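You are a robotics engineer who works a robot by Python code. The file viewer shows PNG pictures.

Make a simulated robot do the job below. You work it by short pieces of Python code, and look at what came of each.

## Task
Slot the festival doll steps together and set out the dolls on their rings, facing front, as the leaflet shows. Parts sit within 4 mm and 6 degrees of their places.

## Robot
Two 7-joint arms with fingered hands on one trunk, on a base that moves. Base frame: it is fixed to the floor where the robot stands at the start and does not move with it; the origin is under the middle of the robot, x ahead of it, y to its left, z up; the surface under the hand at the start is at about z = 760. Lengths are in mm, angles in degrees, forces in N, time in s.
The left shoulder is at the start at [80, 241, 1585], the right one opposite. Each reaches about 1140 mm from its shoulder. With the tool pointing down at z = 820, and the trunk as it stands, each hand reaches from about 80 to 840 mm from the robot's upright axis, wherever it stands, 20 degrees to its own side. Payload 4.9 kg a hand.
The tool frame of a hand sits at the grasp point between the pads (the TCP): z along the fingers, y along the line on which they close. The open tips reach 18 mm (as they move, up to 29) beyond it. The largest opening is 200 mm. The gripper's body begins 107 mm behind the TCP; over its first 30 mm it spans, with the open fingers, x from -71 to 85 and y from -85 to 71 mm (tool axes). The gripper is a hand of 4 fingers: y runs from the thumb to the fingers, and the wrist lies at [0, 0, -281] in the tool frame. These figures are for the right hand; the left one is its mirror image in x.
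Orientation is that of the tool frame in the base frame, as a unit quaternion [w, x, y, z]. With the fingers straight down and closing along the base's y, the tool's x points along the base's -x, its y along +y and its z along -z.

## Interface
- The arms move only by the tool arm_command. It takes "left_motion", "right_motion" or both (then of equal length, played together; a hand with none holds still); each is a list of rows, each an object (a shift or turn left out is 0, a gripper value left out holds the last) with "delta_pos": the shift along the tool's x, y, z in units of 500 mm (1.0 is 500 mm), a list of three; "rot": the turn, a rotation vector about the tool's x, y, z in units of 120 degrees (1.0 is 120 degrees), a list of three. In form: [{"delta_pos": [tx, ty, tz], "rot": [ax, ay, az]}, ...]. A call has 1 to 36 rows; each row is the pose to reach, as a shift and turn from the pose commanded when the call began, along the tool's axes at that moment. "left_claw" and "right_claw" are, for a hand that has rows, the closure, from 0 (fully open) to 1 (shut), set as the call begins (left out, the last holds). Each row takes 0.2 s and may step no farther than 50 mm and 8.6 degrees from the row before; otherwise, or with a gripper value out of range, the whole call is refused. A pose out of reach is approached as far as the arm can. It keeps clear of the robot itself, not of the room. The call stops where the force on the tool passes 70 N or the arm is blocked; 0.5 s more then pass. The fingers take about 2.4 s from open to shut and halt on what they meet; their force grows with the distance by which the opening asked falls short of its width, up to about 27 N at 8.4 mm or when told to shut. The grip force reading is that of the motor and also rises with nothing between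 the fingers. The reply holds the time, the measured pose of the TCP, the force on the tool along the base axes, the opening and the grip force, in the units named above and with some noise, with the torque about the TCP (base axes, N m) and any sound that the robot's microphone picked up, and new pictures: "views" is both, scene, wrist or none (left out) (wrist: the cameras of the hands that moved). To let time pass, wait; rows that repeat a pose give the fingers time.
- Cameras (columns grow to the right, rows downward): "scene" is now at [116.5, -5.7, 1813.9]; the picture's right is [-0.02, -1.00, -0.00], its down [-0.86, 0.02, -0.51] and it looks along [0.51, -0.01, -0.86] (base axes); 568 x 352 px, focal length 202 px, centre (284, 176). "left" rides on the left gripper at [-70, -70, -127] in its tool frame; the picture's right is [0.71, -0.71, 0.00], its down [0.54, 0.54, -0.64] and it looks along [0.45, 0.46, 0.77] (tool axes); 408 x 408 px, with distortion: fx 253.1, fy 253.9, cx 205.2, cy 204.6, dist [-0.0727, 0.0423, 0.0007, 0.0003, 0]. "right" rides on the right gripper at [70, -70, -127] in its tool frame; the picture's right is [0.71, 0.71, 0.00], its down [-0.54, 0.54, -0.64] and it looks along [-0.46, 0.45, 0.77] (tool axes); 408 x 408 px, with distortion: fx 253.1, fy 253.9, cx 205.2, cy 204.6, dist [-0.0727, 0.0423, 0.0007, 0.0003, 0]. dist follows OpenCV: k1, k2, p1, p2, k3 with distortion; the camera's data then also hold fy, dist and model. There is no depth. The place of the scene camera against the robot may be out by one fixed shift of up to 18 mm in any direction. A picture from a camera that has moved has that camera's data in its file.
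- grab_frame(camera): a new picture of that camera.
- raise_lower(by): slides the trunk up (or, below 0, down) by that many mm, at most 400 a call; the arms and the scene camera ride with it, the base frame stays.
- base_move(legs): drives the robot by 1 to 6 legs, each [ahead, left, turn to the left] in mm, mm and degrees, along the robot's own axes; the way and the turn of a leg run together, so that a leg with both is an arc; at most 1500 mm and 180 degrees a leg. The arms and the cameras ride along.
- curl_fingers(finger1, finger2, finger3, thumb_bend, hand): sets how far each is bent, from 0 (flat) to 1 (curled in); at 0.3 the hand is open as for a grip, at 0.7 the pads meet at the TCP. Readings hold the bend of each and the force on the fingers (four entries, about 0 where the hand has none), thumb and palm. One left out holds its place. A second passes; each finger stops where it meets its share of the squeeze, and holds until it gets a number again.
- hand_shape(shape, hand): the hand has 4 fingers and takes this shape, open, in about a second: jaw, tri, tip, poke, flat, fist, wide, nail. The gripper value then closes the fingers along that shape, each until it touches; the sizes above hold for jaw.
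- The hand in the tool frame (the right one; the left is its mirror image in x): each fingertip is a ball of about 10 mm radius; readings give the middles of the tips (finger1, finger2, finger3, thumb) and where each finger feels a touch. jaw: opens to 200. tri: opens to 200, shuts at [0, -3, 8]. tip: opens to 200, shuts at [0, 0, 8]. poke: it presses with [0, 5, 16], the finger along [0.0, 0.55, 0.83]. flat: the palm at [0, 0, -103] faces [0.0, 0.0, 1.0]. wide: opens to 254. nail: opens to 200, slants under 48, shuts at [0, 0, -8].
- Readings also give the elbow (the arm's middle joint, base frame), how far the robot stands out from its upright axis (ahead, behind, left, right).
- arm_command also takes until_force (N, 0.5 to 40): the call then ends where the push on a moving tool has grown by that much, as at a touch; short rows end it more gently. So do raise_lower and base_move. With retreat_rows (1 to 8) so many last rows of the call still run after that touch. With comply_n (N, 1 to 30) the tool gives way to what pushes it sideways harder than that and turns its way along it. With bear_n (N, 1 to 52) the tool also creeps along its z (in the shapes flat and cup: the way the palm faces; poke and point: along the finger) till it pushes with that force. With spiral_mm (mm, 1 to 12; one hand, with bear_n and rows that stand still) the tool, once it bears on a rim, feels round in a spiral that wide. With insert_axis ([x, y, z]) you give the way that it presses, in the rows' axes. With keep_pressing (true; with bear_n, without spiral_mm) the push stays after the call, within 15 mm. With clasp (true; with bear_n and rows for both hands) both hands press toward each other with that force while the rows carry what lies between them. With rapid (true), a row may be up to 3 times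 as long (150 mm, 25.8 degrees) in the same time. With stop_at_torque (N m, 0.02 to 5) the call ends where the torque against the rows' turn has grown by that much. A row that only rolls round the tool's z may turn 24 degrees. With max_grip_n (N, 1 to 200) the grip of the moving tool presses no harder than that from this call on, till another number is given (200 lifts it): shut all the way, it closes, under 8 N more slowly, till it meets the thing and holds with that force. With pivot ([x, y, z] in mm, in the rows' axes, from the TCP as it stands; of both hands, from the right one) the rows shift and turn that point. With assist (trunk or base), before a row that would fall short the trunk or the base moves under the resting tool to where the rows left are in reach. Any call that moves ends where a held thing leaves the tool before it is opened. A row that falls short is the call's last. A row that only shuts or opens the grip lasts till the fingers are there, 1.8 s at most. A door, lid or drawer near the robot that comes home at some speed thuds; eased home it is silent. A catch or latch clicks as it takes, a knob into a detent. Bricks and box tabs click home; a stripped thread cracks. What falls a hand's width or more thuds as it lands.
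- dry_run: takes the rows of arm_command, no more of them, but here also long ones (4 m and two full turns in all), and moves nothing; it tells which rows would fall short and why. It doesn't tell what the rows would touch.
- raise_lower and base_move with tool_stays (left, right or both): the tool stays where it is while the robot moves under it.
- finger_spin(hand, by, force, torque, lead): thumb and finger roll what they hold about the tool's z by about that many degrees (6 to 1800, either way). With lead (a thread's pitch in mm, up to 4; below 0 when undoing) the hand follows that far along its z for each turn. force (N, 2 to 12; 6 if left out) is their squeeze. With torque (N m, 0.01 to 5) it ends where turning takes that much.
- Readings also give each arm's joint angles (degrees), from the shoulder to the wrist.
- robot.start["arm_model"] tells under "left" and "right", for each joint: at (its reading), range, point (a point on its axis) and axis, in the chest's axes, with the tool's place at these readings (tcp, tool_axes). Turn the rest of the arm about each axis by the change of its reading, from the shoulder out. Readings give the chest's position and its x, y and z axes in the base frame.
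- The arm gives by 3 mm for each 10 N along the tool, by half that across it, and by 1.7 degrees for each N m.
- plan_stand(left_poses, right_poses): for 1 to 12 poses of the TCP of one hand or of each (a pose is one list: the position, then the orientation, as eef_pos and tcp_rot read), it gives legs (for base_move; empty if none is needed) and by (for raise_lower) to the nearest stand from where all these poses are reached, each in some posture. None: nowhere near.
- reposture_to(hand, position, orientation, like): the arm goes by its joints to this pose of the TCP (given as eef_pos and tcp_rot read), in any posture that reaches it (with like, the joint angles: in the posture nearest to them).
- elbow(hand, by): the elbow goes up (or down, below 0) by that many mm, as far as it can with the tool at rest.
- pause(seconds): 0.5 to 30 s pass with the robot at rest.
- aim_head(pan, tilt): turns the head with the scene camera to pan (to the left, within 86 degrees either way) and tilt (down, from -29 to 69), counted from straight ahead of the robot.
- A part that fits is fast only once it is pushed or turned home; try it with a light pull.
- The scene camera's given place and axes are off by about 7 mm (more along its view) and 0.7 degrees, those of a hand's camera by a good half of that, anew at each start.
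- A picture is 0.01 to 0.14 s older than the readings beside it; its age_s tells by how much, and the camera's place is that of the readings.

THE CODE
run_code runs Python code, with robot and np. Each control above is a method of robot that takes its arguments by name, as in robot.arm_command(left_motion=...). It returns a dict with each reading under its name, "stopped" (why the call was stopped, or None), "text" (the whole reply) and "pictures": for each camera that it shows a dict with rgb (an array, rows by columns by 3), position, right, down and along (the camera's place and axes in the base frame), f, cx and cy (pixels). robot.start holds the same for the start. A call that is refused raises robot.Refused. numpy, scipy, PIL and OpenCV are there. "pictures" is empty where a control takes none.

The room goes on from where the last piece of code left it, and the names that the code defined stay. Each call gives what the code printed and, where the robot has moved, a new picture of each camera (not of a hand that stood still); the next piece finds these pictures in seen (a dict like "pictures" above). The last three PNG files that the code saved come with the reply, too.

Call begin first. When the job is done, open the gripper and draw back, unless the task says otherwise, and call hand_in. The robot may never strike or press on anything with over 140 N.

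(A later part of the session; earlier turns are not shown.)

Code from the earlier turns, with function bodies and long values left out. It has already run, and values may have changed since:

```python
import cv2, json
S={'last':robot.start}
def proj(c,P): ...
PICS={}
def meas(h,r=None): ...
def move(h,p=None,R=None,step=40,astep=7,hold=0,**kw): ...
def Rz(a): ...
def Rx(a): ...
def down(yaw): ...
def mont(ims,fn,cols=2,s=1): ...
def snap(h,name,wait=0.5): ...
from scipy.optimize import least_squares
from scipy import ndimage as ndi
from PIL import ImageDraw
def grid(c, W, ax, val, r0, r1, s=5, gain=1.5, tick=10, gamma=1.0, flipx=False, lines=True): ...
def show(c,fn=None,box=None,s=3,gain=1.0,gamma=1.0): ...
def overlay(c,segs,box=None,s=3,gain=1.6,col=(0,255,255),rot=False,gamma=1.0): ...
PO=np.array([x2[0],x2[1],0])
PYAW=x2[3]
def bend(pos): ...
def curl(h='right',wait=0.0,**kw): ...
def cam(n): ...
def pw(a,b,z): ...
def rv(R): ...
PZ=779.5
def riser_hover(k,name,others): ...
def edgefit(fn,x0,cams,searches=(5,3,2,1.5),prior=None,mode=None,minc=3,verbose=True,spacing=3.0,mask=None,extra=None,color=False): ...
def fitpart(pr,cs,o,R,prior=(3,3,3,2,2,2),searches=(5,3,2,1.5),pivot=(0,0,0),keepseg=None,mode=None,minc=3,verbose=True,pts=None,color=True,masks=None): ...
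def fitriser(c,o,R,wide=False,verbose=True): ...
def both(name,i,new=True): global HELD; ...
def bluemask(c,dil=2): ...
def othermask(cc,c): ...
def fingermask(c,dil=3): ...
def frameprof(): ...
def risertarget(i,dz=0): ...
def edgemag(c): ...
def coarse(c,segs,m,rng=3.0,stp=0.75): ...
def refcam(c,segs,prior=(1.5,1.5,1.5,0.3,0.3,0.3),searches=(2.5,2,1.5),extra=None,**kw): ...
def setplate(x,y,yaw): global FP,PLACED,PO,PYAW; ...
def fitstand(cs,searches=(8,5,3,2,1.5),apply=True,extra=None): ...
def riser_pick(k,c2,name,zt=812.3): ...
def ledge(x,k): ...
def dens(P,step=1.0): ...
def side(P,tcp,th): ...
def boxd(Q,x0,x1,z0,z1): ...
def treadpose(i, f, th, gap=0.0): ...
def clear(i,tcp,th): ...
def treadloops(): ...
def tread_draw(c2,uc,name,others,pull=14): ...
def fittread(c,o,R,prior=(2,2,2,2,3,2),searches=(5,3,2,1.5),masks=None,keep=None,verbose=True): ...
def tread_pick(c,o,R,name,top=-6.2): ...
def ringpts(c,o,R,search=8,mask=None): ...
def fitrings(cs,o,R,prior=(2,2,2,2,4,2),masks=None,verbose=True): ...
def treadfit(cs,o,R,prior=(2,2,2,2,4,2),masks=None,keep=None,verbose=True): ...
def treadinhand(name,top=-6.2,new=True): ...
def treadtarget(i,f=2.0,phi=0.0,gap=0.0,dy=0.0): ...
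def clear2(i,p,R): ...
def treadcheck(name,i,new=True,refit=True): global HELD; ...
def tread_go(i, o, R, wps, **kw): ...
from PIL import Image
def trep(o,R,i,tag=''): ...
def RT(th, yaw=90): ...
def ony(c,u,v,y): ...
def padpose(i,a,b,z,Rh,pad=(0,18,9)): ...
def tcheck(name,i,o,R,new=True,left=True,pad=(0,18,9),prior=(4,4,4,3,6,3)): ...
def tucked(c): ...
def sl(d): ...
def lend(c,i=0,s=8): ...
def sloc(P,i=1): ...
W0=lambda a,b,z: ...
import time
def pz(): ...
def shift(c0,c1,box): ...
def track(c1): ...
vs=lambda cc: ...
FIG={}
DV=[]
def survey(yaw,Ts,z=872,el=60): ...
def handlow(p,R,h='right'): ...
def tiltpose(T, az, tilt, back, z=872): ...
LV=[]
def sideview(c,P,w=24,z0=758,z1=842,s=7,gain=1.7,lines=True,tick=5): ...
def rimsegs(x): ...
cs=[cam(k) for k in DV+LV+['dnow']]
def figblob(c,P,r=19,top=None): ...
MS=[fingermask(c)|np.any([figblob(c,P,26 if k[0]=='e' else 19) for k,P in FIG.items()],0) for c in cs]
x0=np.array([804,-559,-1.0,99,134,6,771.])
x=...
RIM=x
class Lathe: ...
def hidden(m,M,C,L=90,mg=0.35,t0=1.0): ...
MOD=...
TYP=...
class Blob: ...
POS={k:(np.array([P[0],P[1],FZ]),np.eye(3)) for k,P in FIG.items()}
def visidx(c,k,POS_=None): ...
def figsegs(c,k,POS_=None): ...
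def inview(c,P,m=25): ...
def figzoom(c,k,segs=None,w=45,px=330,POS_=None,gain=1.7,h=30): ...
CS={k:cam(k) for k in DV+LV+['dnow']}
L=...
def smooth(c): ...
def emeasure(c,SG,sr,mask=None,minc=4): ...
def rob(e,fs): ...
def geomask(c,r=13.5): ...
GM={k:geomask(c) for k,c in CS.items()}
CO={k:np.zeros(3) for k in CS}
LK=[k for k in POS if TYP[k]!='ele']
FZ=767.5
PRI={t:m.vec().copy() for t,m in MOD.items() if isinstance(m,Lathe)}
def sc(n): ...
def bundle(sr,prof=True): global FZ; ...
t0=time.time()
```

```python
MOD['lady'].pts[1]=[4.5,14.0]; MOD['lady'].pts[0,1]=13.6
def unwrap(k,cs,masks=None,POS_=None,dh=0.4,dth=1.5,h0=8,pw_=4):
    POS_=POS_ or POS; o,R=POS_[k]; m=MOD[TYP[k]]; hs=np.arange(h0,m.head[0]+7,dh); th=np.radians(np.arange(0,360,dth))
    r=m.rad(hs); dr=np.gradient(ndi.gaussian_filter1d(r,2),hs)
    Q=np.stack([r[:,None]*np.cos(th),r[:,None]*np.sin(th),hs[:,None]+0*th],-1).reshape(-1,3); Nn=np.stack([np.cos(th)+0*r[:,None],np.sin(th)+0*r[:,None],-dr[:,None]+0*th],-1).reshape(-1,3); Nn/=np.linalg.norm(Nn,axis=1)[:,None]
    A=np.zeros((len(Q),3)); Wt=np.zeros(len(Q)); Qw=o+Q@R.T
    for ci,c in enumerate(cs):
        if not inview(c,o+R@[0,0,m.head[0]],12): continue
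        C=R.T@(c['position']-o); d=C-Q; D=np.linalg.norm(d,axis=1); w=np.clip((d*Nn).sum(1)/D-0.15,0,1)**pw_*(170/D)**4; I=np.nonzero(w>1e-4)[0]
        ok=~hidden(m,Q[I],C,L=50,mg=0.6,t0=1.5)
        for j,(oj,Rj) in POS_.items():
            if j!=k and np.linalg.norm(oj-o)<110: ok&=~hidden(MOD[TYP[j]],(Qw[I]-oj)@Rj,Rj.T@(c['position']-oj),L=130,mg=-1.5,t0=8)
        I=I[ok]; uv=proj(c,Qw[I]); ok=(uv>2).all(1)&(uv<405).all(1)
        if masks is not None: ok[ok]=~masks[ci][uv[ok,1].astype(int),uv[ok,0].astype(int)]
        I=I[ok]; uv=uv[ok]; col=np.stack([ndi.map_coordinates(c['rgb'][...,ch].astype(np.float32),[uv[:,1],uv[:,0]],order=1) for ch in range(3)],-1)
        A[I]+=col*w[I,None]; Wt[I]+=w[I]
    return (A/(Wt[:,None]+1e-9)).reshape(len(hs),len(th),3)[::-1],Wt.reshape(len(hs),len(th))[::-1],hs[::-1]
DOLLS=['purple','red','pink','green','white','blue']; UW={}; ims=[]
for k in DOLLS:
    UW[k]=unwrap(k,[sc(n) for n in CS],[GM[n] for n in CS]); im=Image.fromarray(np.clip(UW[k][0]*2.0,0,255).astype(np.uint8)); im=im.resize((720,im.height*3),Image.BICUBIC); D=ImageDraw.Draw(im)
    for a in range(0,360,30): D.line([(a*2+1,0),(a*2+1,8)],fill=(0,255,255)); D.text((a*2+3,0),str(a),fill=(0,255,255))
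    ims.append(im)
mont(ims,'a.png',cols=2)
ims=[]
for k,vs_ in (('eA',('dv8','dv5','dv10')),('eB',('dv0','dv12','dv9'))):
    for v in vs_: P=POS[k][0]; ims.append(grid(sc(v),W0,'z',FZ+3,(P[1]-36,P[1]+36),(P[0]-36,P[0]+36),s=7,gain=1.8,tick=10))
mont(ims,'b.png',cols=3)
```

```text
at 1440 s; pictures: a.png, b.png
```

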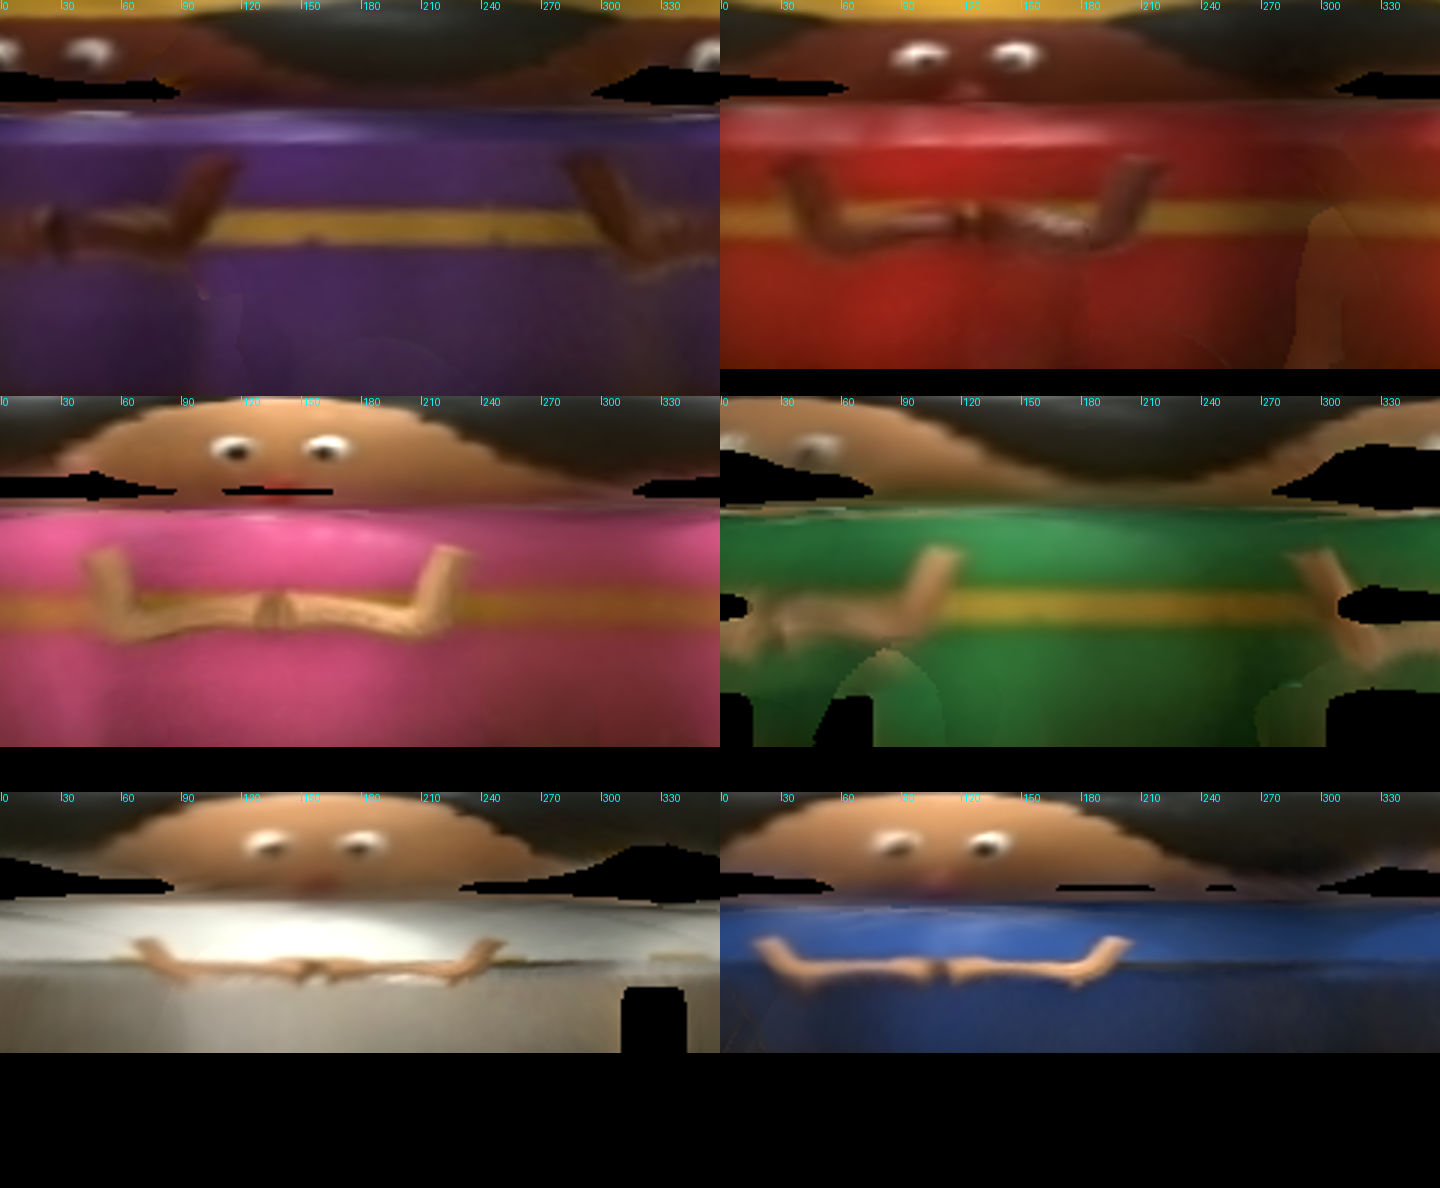

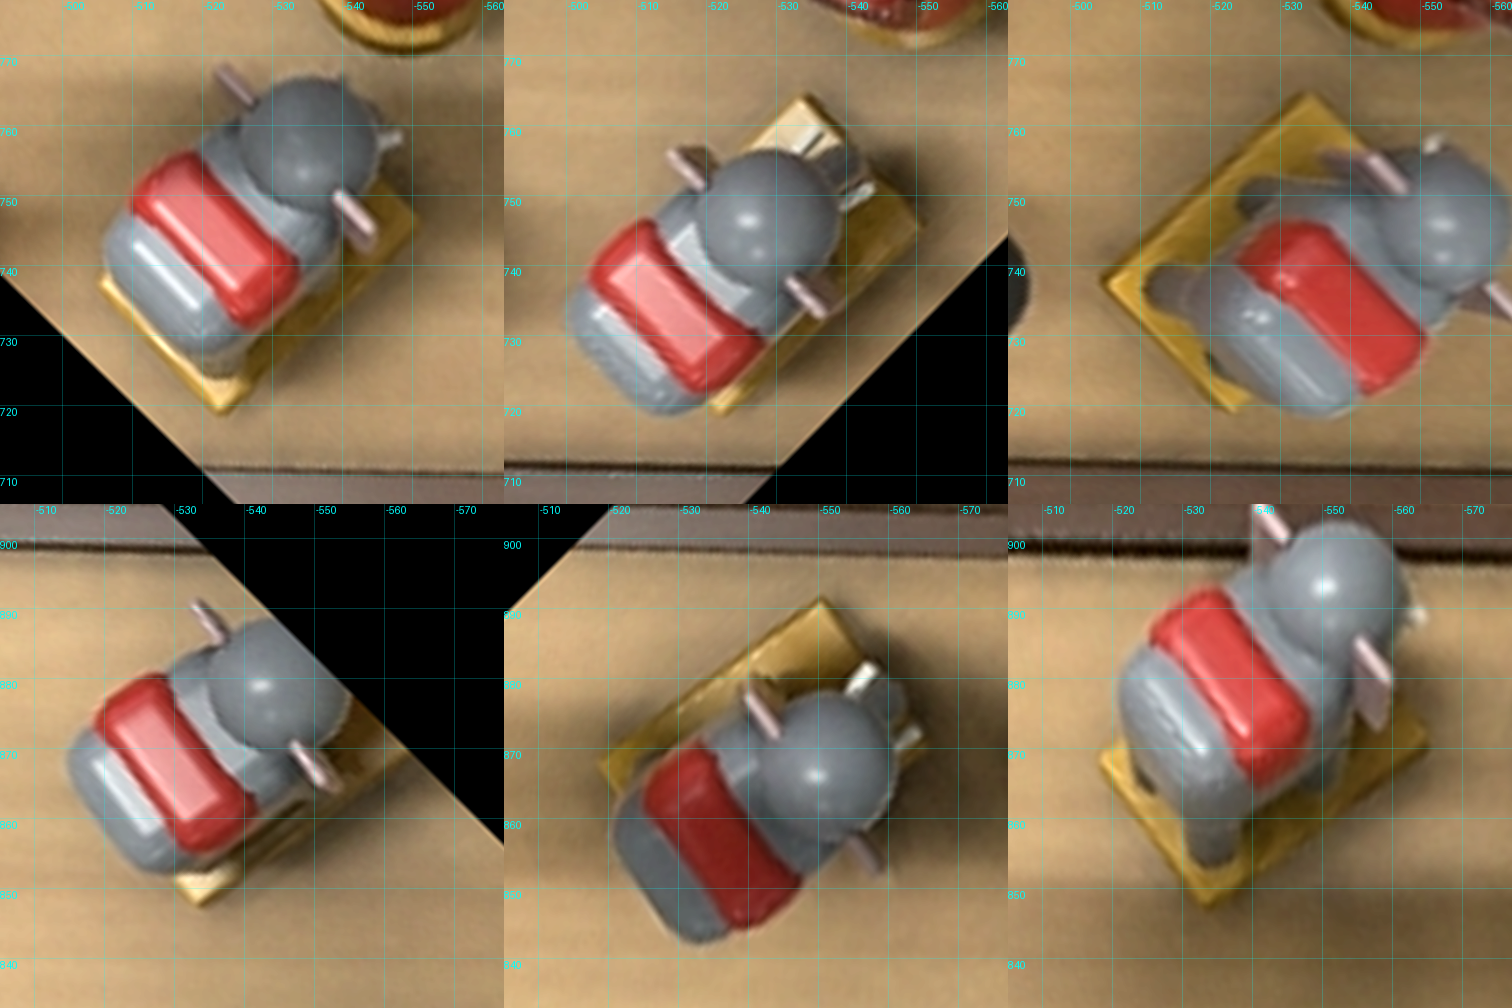

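```python
FACE={'purple':21.2,'red':124.4,'pink':138.8,'green':23.8,'white':157.8,'blue':110.7,'eA':-46.3,'eB':-53.8}
for k,a in FACE.items(): POS[k]=(POS[k][0],Rz(a))
POS['eA']=(np.array([741.6,-528.0,FZ]),Rz(-46.3)); POS['eB']=(np.array([869.4,-541.9,FZ]),Rz(-53.8))
ims=[show(PICS['pan22_left']['rgb'],None,box=(130,65,290,170),s=6,gain=2.0).rotate(180)]
ims.append(show(PICS['pan12_left']['rgb'],None,box=(130,0,290,45),s=6,gain=2.0).rotate(180))
mont(ims,'a.png',cols=1)
def figW(k): 
    o,R=POS[k]; return lambda a,b,z:o+R@[a,b,z]
ims=[grid(sc('lv5'),figW('eA'),'v',-10,(-28,28),(-4,48),s=9,gain=2.0,tick=5),grid(sc('lv5'),figW('eA'),'v',0,(-28,28),(-4,48),s=9,gain=2.0,tick=5),grid(sc('lv1'),figW('eA'),'u',-16,(-28,28),(-4,48),s=9,gain=2.0,tick=5),
     grid(sc('dv8'),figW('eA'),'z',28,(-28,28),(-26,26),s=9,gain=2.0,tick=5),grid(sc('dv10'),figW('kA'),'z',29,(-22,22),(-22,22),s=10,gain=2.0,tick=5),grid(sc('dv2'),figW('kB'),'z',29,(-22,22),(-22,22),s=10,gain=2.0,tick=5)]
mont(ims,'b.png',cols=3)
```

```text
at 1440 s; pictures: a.png, b.png
```

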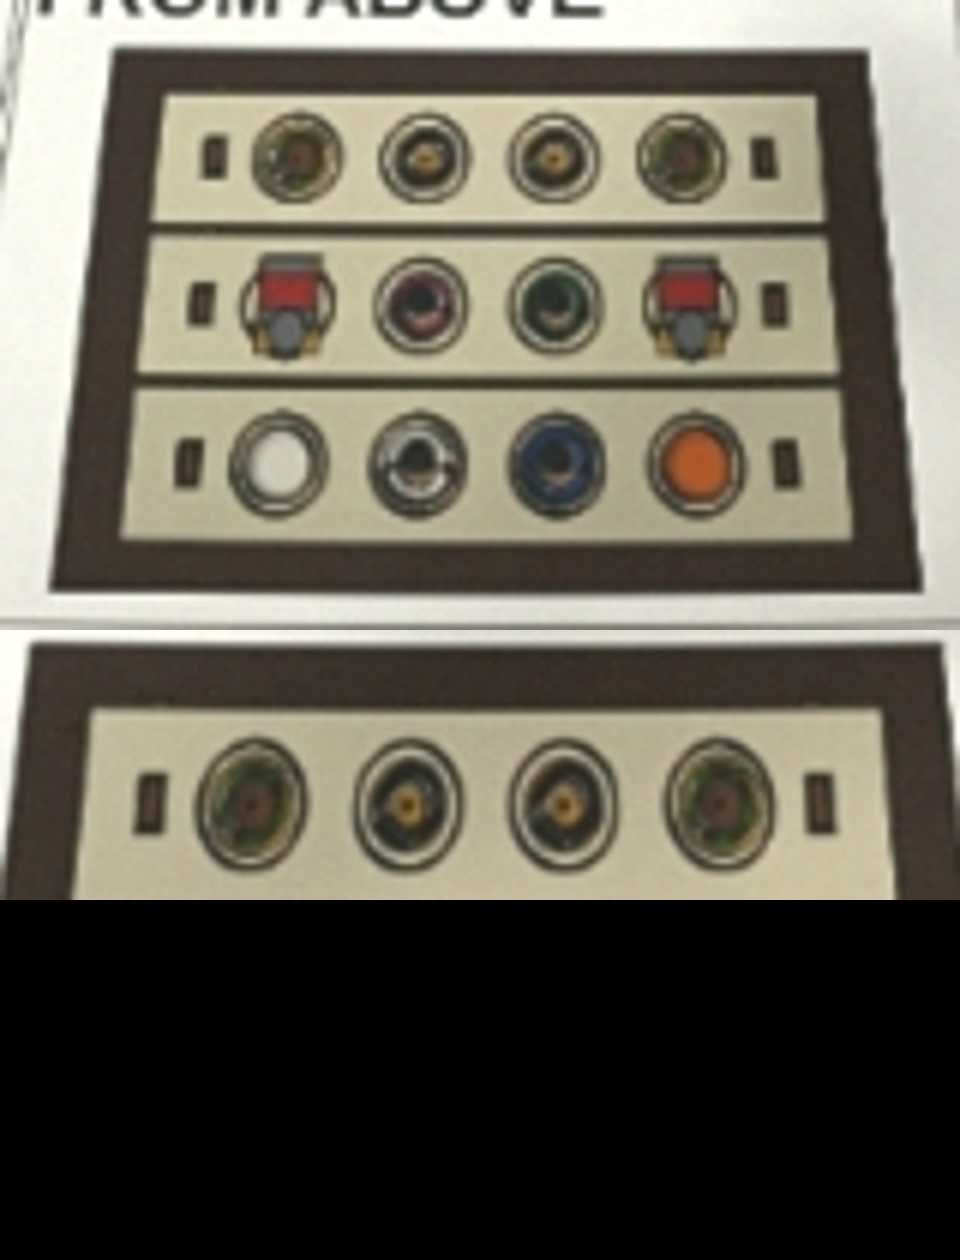

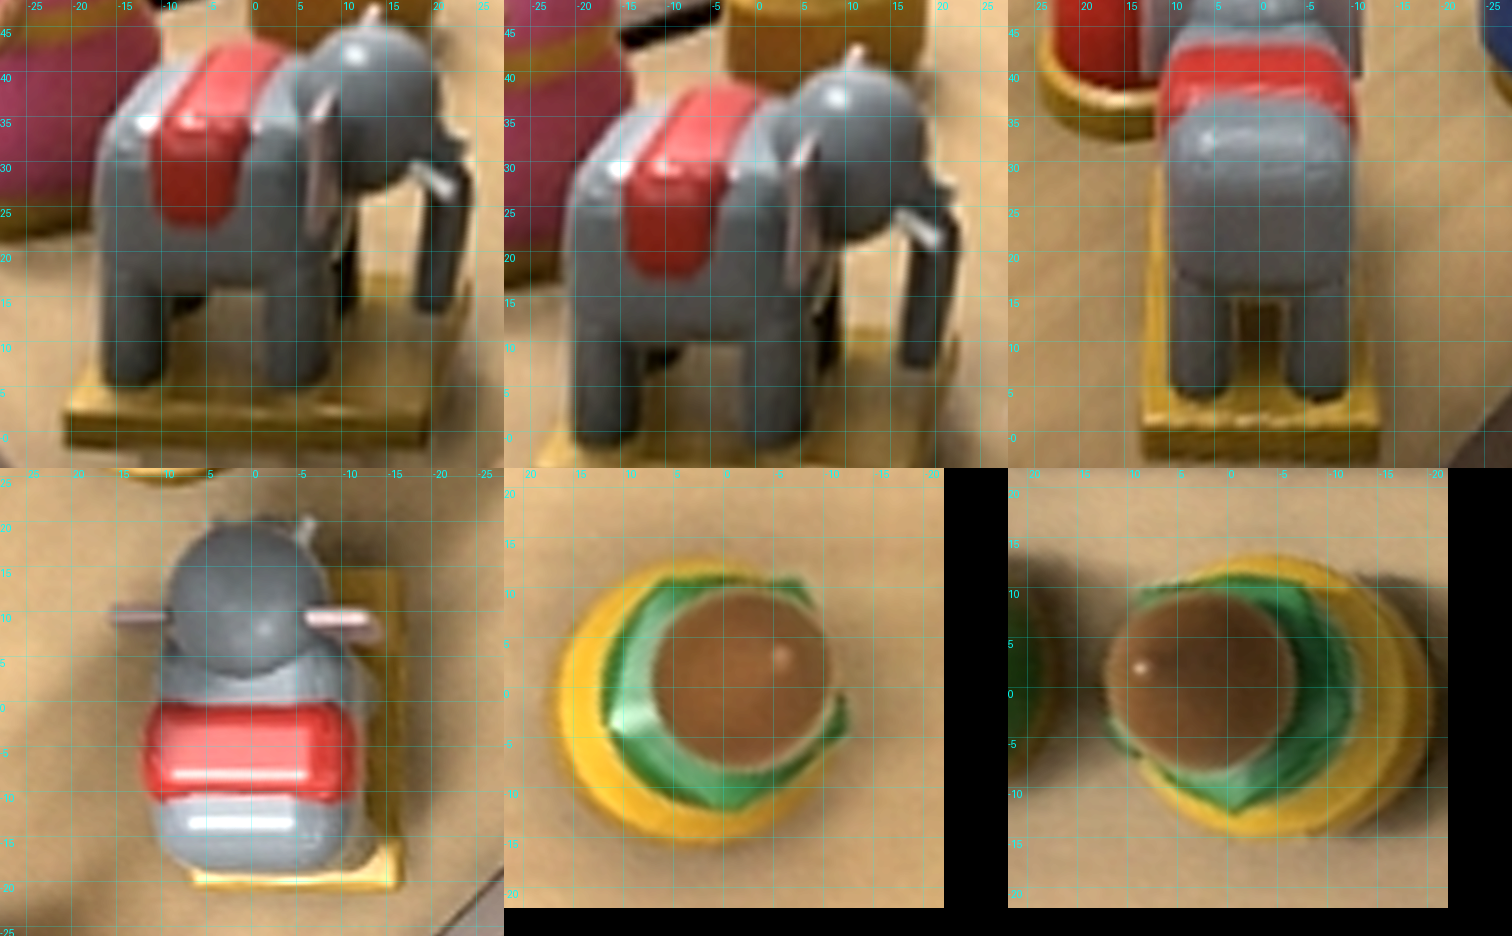

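```python
curl(finger1=0.55,finger2=0.55,finger3=0.55,thumb_bend=0.55)
cl=cam(snap('left','fk')); print(cl['position'].round(),cl['along'].round(2),meas('left')[0])
pl=cl['position']; T=np.array([pl[0]+10,pl[1]-350,905.]); print(T,proj(cl,T),proj(cl,T+[0,0,110]))
move('right',[740,-400,960],down(0),quiet=True); move('right',T+[0,0,40],down(0),quiet=True); move('right',T,down(0),quiet=True)
FK={}
for pos in (17,30,50,80,110):
    curl(finger1=bend(pos),finger3=bend(pos),finger2=0.3 if pos<25 else 0.5,thumb_bend=0.3,wait=1.0) if False else curl(finger1=bend(pos),finger3=bend(pos),finger2=0.55,thumb_bend=0.4,wait=1.0)
    snap('left','fk%d'%pos); FK[pos]=(meas('right'),S['last']['right_fingertips'])
ims=[]
for pos in FK:
    p,Rm=FK[pos][0]; ims.append(grid(cam('fk%d'%pos),lambda a,b,z:p+Rm@np.array([a,b,-z]),'v',0,(-135,135),(-35,150),s=3,gain=2.4,tick=20))
mont(ims,'a.png',cols=2)
```

```text
fingers w=106.7 bend=[0.38, 0.37, 0.38, 0.31] tips=[[89.9, -0.3, 12.1], [0.6, 89.2, 12.7], [-89.4, -0.4, 13.0], [-0.3, -81.1, 16.5]] ff=[0.0, 0.0, 0.0, 0.1, 0.1, 0.0]
[ 676.  262. 1161.] [ 0.1 -0.9 -0.5] [ 698.2  129.8 1075.7]
[685.8 -87.9 905. ] [[180.9 177. ]] [[177.4 237.3]]
fingers w=70.7 bend=[0.67, 0.55, 0.67, 0.41] tips=[[18.0, 0.2, 8.8], [0.2, 47.1, 8.1], [-17.5, -0.2, 8.2], [0.6, -84.2, 8.1]] ff=[0.0, 0.1, 0.0, 0.0, 0.0, 0.0]
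fingers w=74.2 bend=[0.62, 0.55, 0.62, 0.41] tips=[[30.3, -0.2, 8.1], [0.2, 47.1, 8.1], [-30.0, -0.2, 8.1], [0.6, -84.2, 8.1]] ff=[0.0, 0.0, 0.0, 0.0, 0.0, 0.1]
fingers w=82.6 bend=[0.54, 0.55, 0.54, 0.41] tips=[[49.1, -0.4, 8.2], [0.2, 47.1, 8.1], [-49.8, 0.3, 8.0], [0.6, -84.2, 8.1]] ff=[0.1, 0.0, 0.0, 0.0, 0.0, 0.1]
fingers w=100.8 bend=[0.42, 0.55, 0.42, 0.41] tips=[[79.3, -0.2, 7.8], [0.2, 47.1, 8.1], [-78.5, -0.2, 8.2], [0.6, -84.2, 8.1]] ff=[0.1, 0.0, 0.0, 0.1, 0.0, 0.0]
fingers w=123.8 bend=[0.3, 0.55, 0.3, 0.39] tips=[[110.0, 0.0, 8.7], [0.2, 47.1, 8.1], [-110.2, 0.4, 7.7], [0.6, -84.2, 8.1]] ff=[0.0, 0.0, 0.1, 0.0, 0.0, 0.1]
at 1460 s; pictures: scene, right, a.png
```

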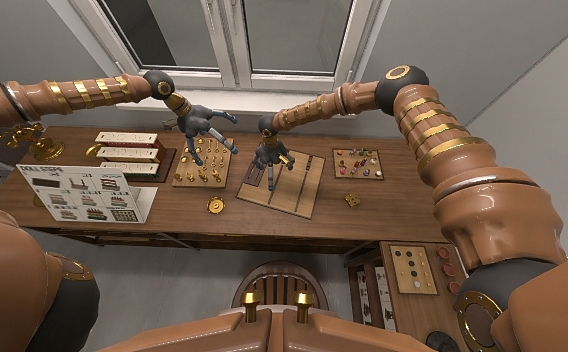

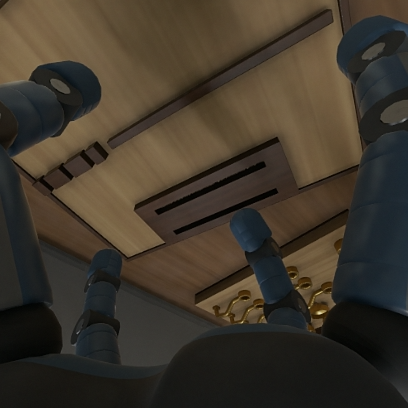

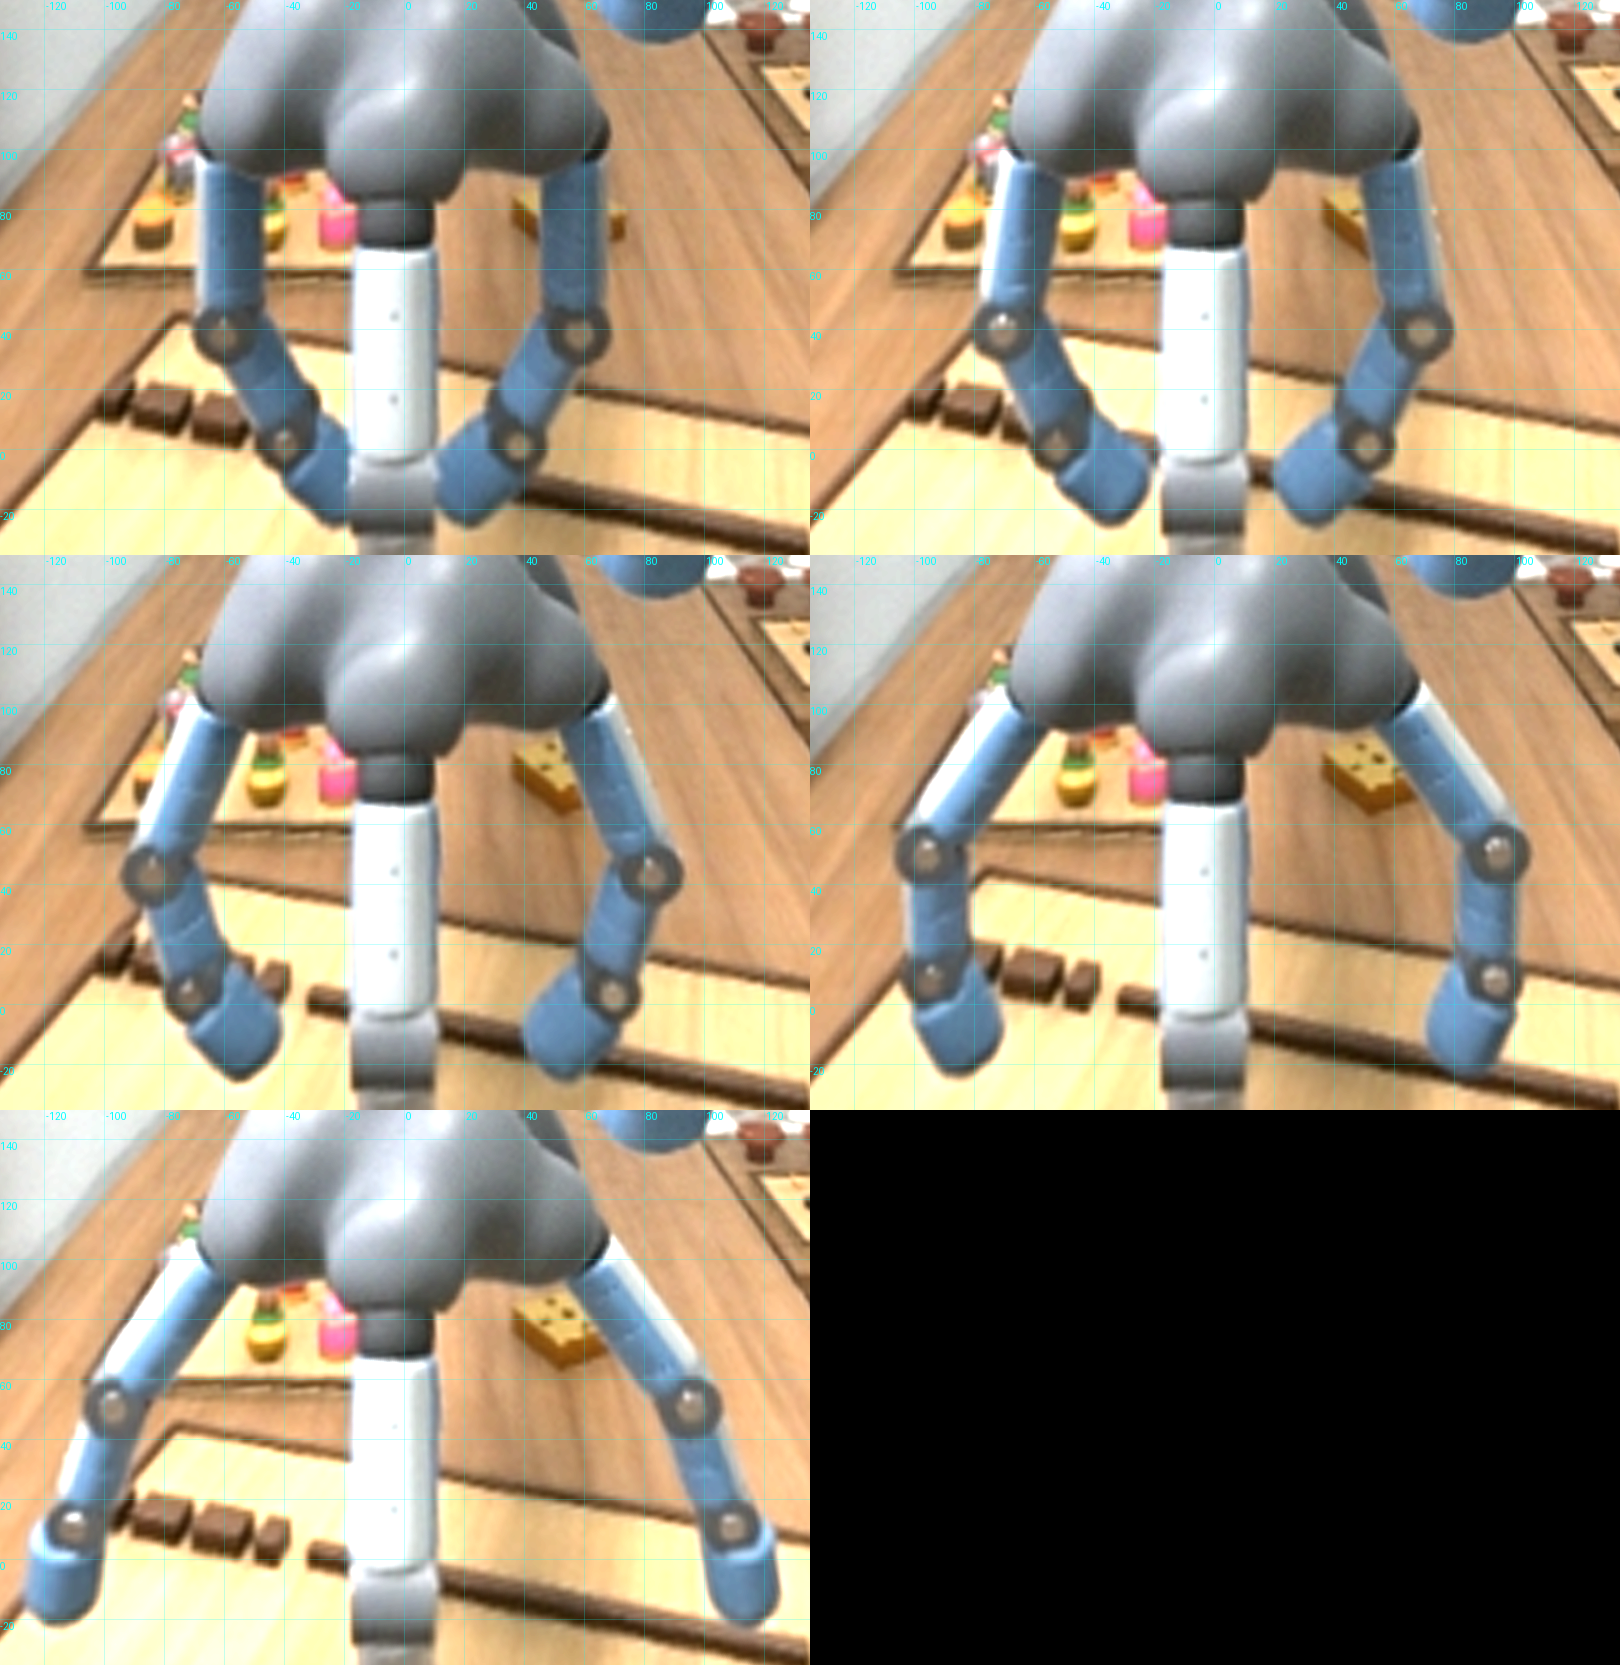

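```python
FT=np.array([[10,31,8.5,52,45],[17.7,38.5,8.5,58,45],[30,50.5,8.5,68.5,46.5],[49.5,68.5,10,81,50],[79,92,15,93,57],[110,108,17.5,94.5,58],[140,128,33,97,60]],float)
TT=np.array([[20,36,14,66,46],[35,49,15,75,48],[72,80,17,94,57],[98,104,17,97,59],[118,118,22,96,58],[140,128,33,97,60]],float)
def fingerspheres(f,pos):
    if pos=='t': tip,dip,kn=np.array([-33,50.]),np.array([-8,42.]),np.array([33,50.]); ex=[]
    else:
        T=TT if f==3 else FT; v=[np.interp(pos,T[:,0],T[:,j]) for j in range(1,5)]; dip=np.array(v[:2]); kn=np.array(v[2:]); tip=np.array([pos,np.interp(pos,[110,118,134,140],[-8,-4,6,10])])
        u=(dip-tip)/np.linalg.norm(dip-tip); nb=np.array([u[1],-u[0]]); ex=[(*(tip+u*12+nb*(4 if f<3 else 2.5)),10.5)]; tip=tip+nb*2.6
    out=[(*(tip+(dip-tip)*w),11.3) for w in (0,0.33,0.66)]+ex+[(*(dip+(kn-dip)*w),10.5) for w in (0,0.25,0.5,0.75)]+[(*(kn+([55,105]-kn)*w),11.5) for w in np.linspace(0,1,6)]
    A=np.array(out); e=np.array([[1,0,0],[0,1,0],[-1,0,0],[0,-1,0]][f],float); l=np.array([-e[1],e[0],0])
    return np.concatenate([np.c_[A[:,:1]*e+A[:,1:2]*[0,0,-1]+s*l,A[:,2]] for s in (-1.5,1.5)])
BODY=np.array([[42*np.cos(a),42*np.sin(a),-116,26] for a in np.arange(8)*np.pi/4]+[[0,0,-125,36],[0,0,-150,48],[0,0,-190,30],[0,0,-220,32],[0,0,-250,42],[0,0,-281,50],[76,-76,-140,34],[55,-55,-165,28]])
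def handsph(cfg): return np.concatenate([fingerspheres(f,p) for f,p in enumerate(cfg)]+[BODY])
def sdbox(Q,lo,hi):
    lo,hi=np.array(lo,float),np.array(hi,float); d=np.abs(Q-(lo+hi)/2)-(hi-lo)/2; return np.linalg.norm(np.maximum(d,0),axis=-1)+np.minimum(d.max(-1),0)
class Ele:
    def sd(s,Q): return np.min([sdbox(Q,[-20,-12.5,0],[20,12.5,4]),sdbox(Q,[-18,-10.5,0],[9,10.5,33]),sdbox(Q,[-11,-12,22],[0,12,34.5]),np.linalg.norm(Q-[11.5,0,31],axis=-1)-8.6,sdbox(Q,[8.5,-14,21],[10.5,14,37]),sdbox(Q,[17,-5,9],[23,5,30])],0)
    def inside(s,Q,m=0.35): return s.sd(Q)<-m
MOD['ele']=Ele(); SDT={}
def figsd(k,Q):
    t=TYP[k]; m=MOD[t]
    if t=='ele': return m.sd(Q)
    if t not in SDT:
        hs=np.arange(-40,200,0.5); rs=np.arange(0,200,0.5); ins=rs[None]<m.rad(hs)[:,None]; SDT[t]=(ndi.distance_transform_edt(~ins)-ndi.distance_transform_edt(ins))*0.5
    return ndi.map_coordinates(SDT[t],[(Q[...,2]+40)*2,np.hypot(Q[...,0],Q[...,1])*2],order=1,mode='nearest')-0.7
def envsd(Q,where):
    if where=='tray':
        L=(Q-[RIM[0],RIM[1],0])@Rz(RIM[2]); rim=np.maximum(sdbox(L,[-100,-136,700],[100,136,771.5]),-sdbox(L,[-93,-129,600],[93,129,900]))
        return {'floor':Q[...,2]-FZ,'rim':rim,'sill':sdbox(Q,[992,-450,951],[1100,900,973])}
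    L=(Q-PO)@Rz(PYAW); out={}
    out['stand']=np.min([sdbox(L,[-91+62*i,-145,PZ+45*(i+1)],[-33+62*i,145,PZ+45*(i+1)+8]) for i in range(3)]+[sdbox(L,[-84+62*i,-143,PZ],[-78+62*i,143,PZ+45*(i+1)]) for i in range(3)]+[sdbox(L,[-93+62*i,s*120-4,PZ],[93,s*120+4,PZ+45*(i+1)]) for i in range(3) for s in (-1,1)]+[sdbox(L,[-110,-170,700],[110,170,PZ])],0)
    u=np.array([149.5,0,259])/299; Lf=np.stack([(Q-[440,0,763])@u,Q[...,1],(Q-[440,0,763])@[u[2],0,-u[0]]],-1); out['leaf']=sdbox(Lf,[0,518,-4],[299,940,0])
    gs=((Q[...,0]-621.6)*0.96+(Q[...,2]-765)*0.282); out['gusset']=np.min([np.maximum(np.maximum(gs,np.abs(Q[...,1]-y)-2),Q[...,2]-985) for y in (600,851)],0)
    out['brass']=np.minimum(np.minimum(sdbox(Q,[640,100,700],[960,437,832]),sdbox(Q,[645,100,700],[690,420,885])),sdbox(Q,[670,870,700],[900,990,800])); out['sill']=sdbox(Q,[992,-450,951],[1100,900,973])
    return out
def clearance(p,R,cfg,where,figs,up=(0,6,13,22,35,50,70),floor=True,sph=None):
    H=handsph(cfg) if sph is None else sph; Q=p+H[:,:3]@R.T; Q=Q[None]+np.array(up)[:,None,None]*[0,0,1]; D={n:float((d-H[:,3]).min()) for n,d in envsd(Q,where).items()}
    for k,(o,Ro) in figs.items(): D[k]=float((figsd(k,(Q-o)@Ro)-H[:,3]).min())
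    return D
RINGS={'kA':(2,84),'purple':(2,28),'red':(2,-28),'kB':(2,-84),'eA':(1,84),'pink':(1,28),'green':(1,-28),'eB':(1,-84),'wbowl':(0,84),'white':(0,28),'blue':(0,-28),'obowl':(0,-84)}
def goal(k):
    i,b=RINGS[k]; return pw(-62+62*i,b,PZ+45*(i+1)+8),Rz(PYAW+(180 if k in FACE else 0))
GR={'king':((0,0,53.6),8.4),'queen':((0,0,50),8.4),'lady':((0,0,47.5),8.5),'sit':((0,0,35.5),8.8),'kal':((0,0,35.5),8.4),'bowl':((0,0,16.5),14.4),'ele':((-6.5,0,27),12)}
def grasp(k,oR,g):
    # g: yaw of the hand in the figure's frame, lean about the pinch axis (toward finger2)
    o,Ro=oR; R=Ro@down(g['yaw'])@Rx(-g.get('tilt',0)); return o+Ro@np.array(g.get('at',GR[TYP[k]][0]),float)-R@[0,0,9.0],R
print(rv(grasp('kA',(np.zeros(3),np.eye(3)),dict(yaw=90,tilt=15))[1]@down(90).T))
def plan(k,tray,stand,yaws,tilts=(0,),spares=((140,140),(140,'t'),(60,'t'),(45,'t'),(90,'t'),('t',140),('t',60)),top=4,op=(5,7)):
    out=[]; r=GR[TYP[k]][1]+9
    for f2,th in spares:
        Ha=handsph((r+op[0],f2,r+op[0],th)); Hb=handsph((r+op[1],f2,r+op[1],th))
        for yaw in yaws:
            for tilt in tilts:
                g=dict(yaw=yaw,tilt=tilt,f2=f2,th=th); a=clearance(*grasp(k,POS[k],g),None,'tray',{j:POS[j] for j in tray if j!=k},sph=Ha); b=clearance(*grasp(k,goal(k),g),None,'stand',{j:goal(j) for j in stand},sph=Hb)
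                fl=a.pop('floor'); ka=min(a,key=a.get); kb=min(b,key=b.get)
                out.append((round(min(a[ka],b[kb]),1),g,ka,round(a[ka],1),kb,round(b[kb],1),round(fl,1)))
    out.sort(key=lambda x:-x[0]); return out[:top]
t0=time.time(); allk=list(POS)
for k in ('kA','kB','purple','red'):
    for x in plan(k,allk,[],range(-180,180,10),spares=((140,140),(140,'t'),('t',140))): print(k,x)
print(time.time()-t0)
```

```text
[0.0, 15.0, 0.0]
kA (19.2, {'yaw': -60, 'tilt': 0, 'f2': 140, 'th': 140}, 'rim', 19.2, 'stand', 23.2, 23.2)
kA (19.2, {'yaw': 120, 'tilt': 0, 'f2': 140, 'th': 140}, 'rim', 19.2, 'stand', 23.2, 23.2)
kA (19.2, {'yaw': -60, 'tilt': 0, 'f2': 140, 'th': 't'}, 'rim', 19.2, 'stand', 23.2, 23.2)
kA (19.2, {'yaw': 70, 'tilt': 0, 'f2': 140, 'th': 't'}, 'rim', 19.2, 'stand', 23.2, 23.2)
kB (15.1, {'yaw': -30, 'tilt': 0, 'f2': 140, 'th': 140}, 'green', 15.1, 'stand', 23.2, 23.2)
kB (15.1, {'yaw': 150, 'tilt': 0, 'f2': 140, 'th': 140}, 'green', 15.1, 'stand', 23.2, 23.2)
kB (15.1, {'yaw': -30, 'tilt': 0, 'f2': 140, 'th': 't'}, 'green', 15.1, 'stand', 23.2, 23.2)
kB (15.1, {'yaw': 150, 'tilt': 0, 'f2': 140, 'th': 't'}, 'green', 15.1, 'stand', 23.2, 23.2)
purple (19.2, {'yaw': -170, 'tilt': 0, 'f2': 140, 'th': 't'}, 'red', 19.2, 'stand', 41.3, 41.3)
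purple (19.2, {'yaw': 10, 'tilt': 0, 'f2': 't', 'th': 140}, 'red', 19.2, 'stand', 41.3, 41.3)
purple (17.1, {'yaw': -180, 'tilt': 0, 'f2': 140, 'th': 't'}, 'blue', 17.1, 'stand', 41.3, 41.3)
purple (17.1, {'yaw': 0, 'tilt': 0, 'f2': 't', 'th': 140}, 'blue', 17.1, 'stand', 41.3, 41.3)
red (14.3, {'yaw': -90, 'tilt': 0, 'f2': 140, 'th': 140}, 'eA', 14.3, 'sill', 16.5, 37.7)
red (14.3, {'yaw': 90, 'tilt': 0, 'f2': 140, 'th': 140}, 'eA', 14.3, 'sill', 16.5, 37.7)
red (14.3, {'yaw': -90, 'tilt': 0, 'f2': 140, 'th': 't'}, 'eA', 14.3, 'stand', 37.7, 37.7)
red (14.3, {'yaw': 90, 'tilt': 0, 'f2': 140, 'th': 't'}, 'eA', 14.3, 'sill', 16.5, 37.7)
1.7000842094421387
at 1460 s; pictures: none, as the robot has not moved
```

```python
ORDER=['kA','kB','purple','red','eA','eB','pink','green','wbowl','obowl','white','blue']
for n,k in enumerate(ORDER):
    tray=ORDER[n:]; stand=ORDER[:n]; y0=-90 if k in FACE else 90
    yaws=[y0] if TYP[k]=='ele' else range(y0-40,y0+41,5) if n>3 else range(-180,180,10)
    for x in plan(k,tray,stand,yaws,tilts=(0,8,16) if n>3 else (0,),spares=((140,'t'),(100,'t'),(70,'t'),(45,'t')),top=3): print(k,x)
```

```text
kA (19.2, {'yaw': -60, 'tilt': 0, 'f2': 140, 'th': 't'}, 'rim', 19.2, 'stand', 23.2, 23.2)
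kA (19.2, {'yaw': 70, 'tilt': 0, 'f2': 140, 'th': 't'}, 'rim', 19.2, 'stand', 23.2, 23.2)
kA (19.2, {'yaw': 80, 'tilt': 0, 'f2': 140, 'th': 't'}, 'rim', 19.2, 'stand', 23.2, 23.2)
kB (15.1, {'yaw': -30, 'tilt': 0, 'f2': 140, 'th': 't'}, 'green', 15.1, 'stand', 23.2, 23.2)
kB (15.1, {'yaw': 150, 'tilt': 0, 'f2': 140, 'th': 't'}, 'green', 15.1, 'stand', 23.2, 23.2)
kB (15.1, {'yaw': -30, 'tilt': 0, 'f2': 100, 'th': 't'}, 'green', 15.1, 'stand', 23.2, 23.2)
purple (19.2, {'yaw': -170, 'tilt': 0, 'f2': 140, 'th': 't'}, 'red', 19.2, 'kA', 38.3, 41.3)
purple (19.2, {'yaw': -170, 'tilt': 0, 'f2': 100, 'th': 't'}, 'red', 19.2, 'kA', 31.1, 41.3)
purple (17.1, {'yaw': -180, 'tilt': 0, 'f2': 140, 'th': 't'}, 'blue', 17.1, 'stand', 41.3, 41.3)
red (18.3, {'yaw': -40, 'tilt': 0, 'f2': 140, 'th': 't'}, 'eA', 18.3, 'purple', 21.6, 37.7)
red (18.3, {'yaw': 140, 'tilt': 0, 'f2': 140, 'th': 't'}, 'eA', 18.3, 'purple', 21.6, 37.7)
red (18.3, {'yaw': -40, 'tilt': 0, 'f2': 100, 'th': 't'}, 'eA', 18.3, 'purple', 21.6, 37.7)
eA (2.6, {'yaw': -90, 'tilt': 0, 'f2': 140, 'th': 't'}, 'rim', 10.7, 'kA', 2.6, 14.7)
eA (2.6, {'yaw': -90, 'tilt': 0, 'f2': 100, 'th': 't'}, 'rim', 10.7, 'kA', 2.6, 14.7)
eA (2.6, {'yaw': -90, 'tilt': 0, 'f2': 70, 'th': 't'}, 'rim', 10.7, 'kA', 2.6, 14.7)
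eB (2.6, {'yaw': -90, 'tilt': 0, 'f2': 140, 'th': 't'}, 'rim', 10.7, 'kB', 2.6, 14.7)
eB (2.6, {'yaw': -90, 'tilt': 0, 'f2': 100, 'th': 't'}, 'rim', 10.7, 'kB', 2.6, 14.7)
eB (2.6, {'yaw': -90, 'tilt': 0, 'f2': 70, 'th': 't'}, 'rim', 10.7, 'kB', 2.6, 14.7)
pink (10.1, {'yaw': -110, 'tilt': 0, 'f2': 140, 'th': 't'}, 'rim', 31.2, 'eA', 10.1, 35.2)
pink (10.1, {'yaw': -110, 'tilt': 0, 'f2': 100, 'th': 't'}, 'rim', 31.2, 'eA', 10.1, 35.2)
pink (10.1, {'yaw': -110, 'tilt': 0, 'f2': 70, 'th': 't'}, 'rim', 31.2, 'eA', 10.1, 35.2)
green (7.3, {'yaw': -115, 'tilt': 0, 'f2': 140, 'th': 't'}, 'rim', 31.2, 'pink', 7.3, 35.2)
green (7.3, {'yaw': -65, 'tilt': 0, 'f2': 140, 'th': 't'}, 'rim', 31.2, 'pink', 7.3, 35.2)
green (7.3, {'yaw': -115, 'tilt': 0, 'f2': 100, 'th': 't'}, 'rim', 31.2, 'pink', 7.3, 35.2)
wbowl (-2.2, {'yaw': 65, 'tilt': 0, 'f2': 140, 'th': 't'}, 'rim', 0.2, 'stand', -2.2, 4.2)
wbowl (-2.2, {'yaw': 65, 'tilt': 0, 'f2': 100, 'th': 't'}, 'rim', 0.2, 'stand', -2.2, 4.2)
wbowl (-2.2, {'yaw': 65, 'tilt': 0, 'f2': 70, 'th': 't'}, 'rim', 0.2, 'stand', -2.2, 4.2)
obowl (-2.2, {'yaw': 65, 'tilt': 0, 'f2': 140, 'th': 't'}, 'rim', 0.2, 'stand', -2.2, 4.2)
obowl (-2.2, {'yaw': 115, 'tilt': 0, 'f2': 140, 'th': 't'}, 'rim', 0.2, 'stand', -2.2, 4.2)
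obowl (-2.2, {'yaw': 65, 'tilt': 0, 'f2': 100, 'th': 't'}, 'rim', 0.2, 'stand', -2.2, 4.2)
white (8.0, {'yaw': -105, 'tilt': 0, 'f2': 45, 'th': 't'}, 'blue', 14.0, 'wbowl', 8.0, 23.2)
white (7.0, {'yaw': -80, 'tilt': 0, 'f2': 100, 'th': 't'}, 'blue', 17.0, 'wbowl', 7.0, 23.2)
white (7.0, {'yaw': -80, 'tilt': 0, 'f2': 70, 'th': 't'}, 'blue', 14.9, 'wbowl', 7.0, 23.2)
blue (4.3, {'yaw': -110, 'tilt': 0, 'f2': 140, 'th': 't'}, 'rim', 19.2, 'white', 4.3, 23.2)
blue (4.3, {'yaw': -110, 'tilt': 0, 'f2': 100, 'th': 't'}, 'rim', 19.2, 'white', 4.3, 23.2)
blue (4.3, {'yaw': -70, 'tilt': 0, 'f2': 100, 'th': 't'}, 'rim', 19.2, 'white', 4.3, 23.2)
at 1460 s; pictures: none, as the robot has not moved
```

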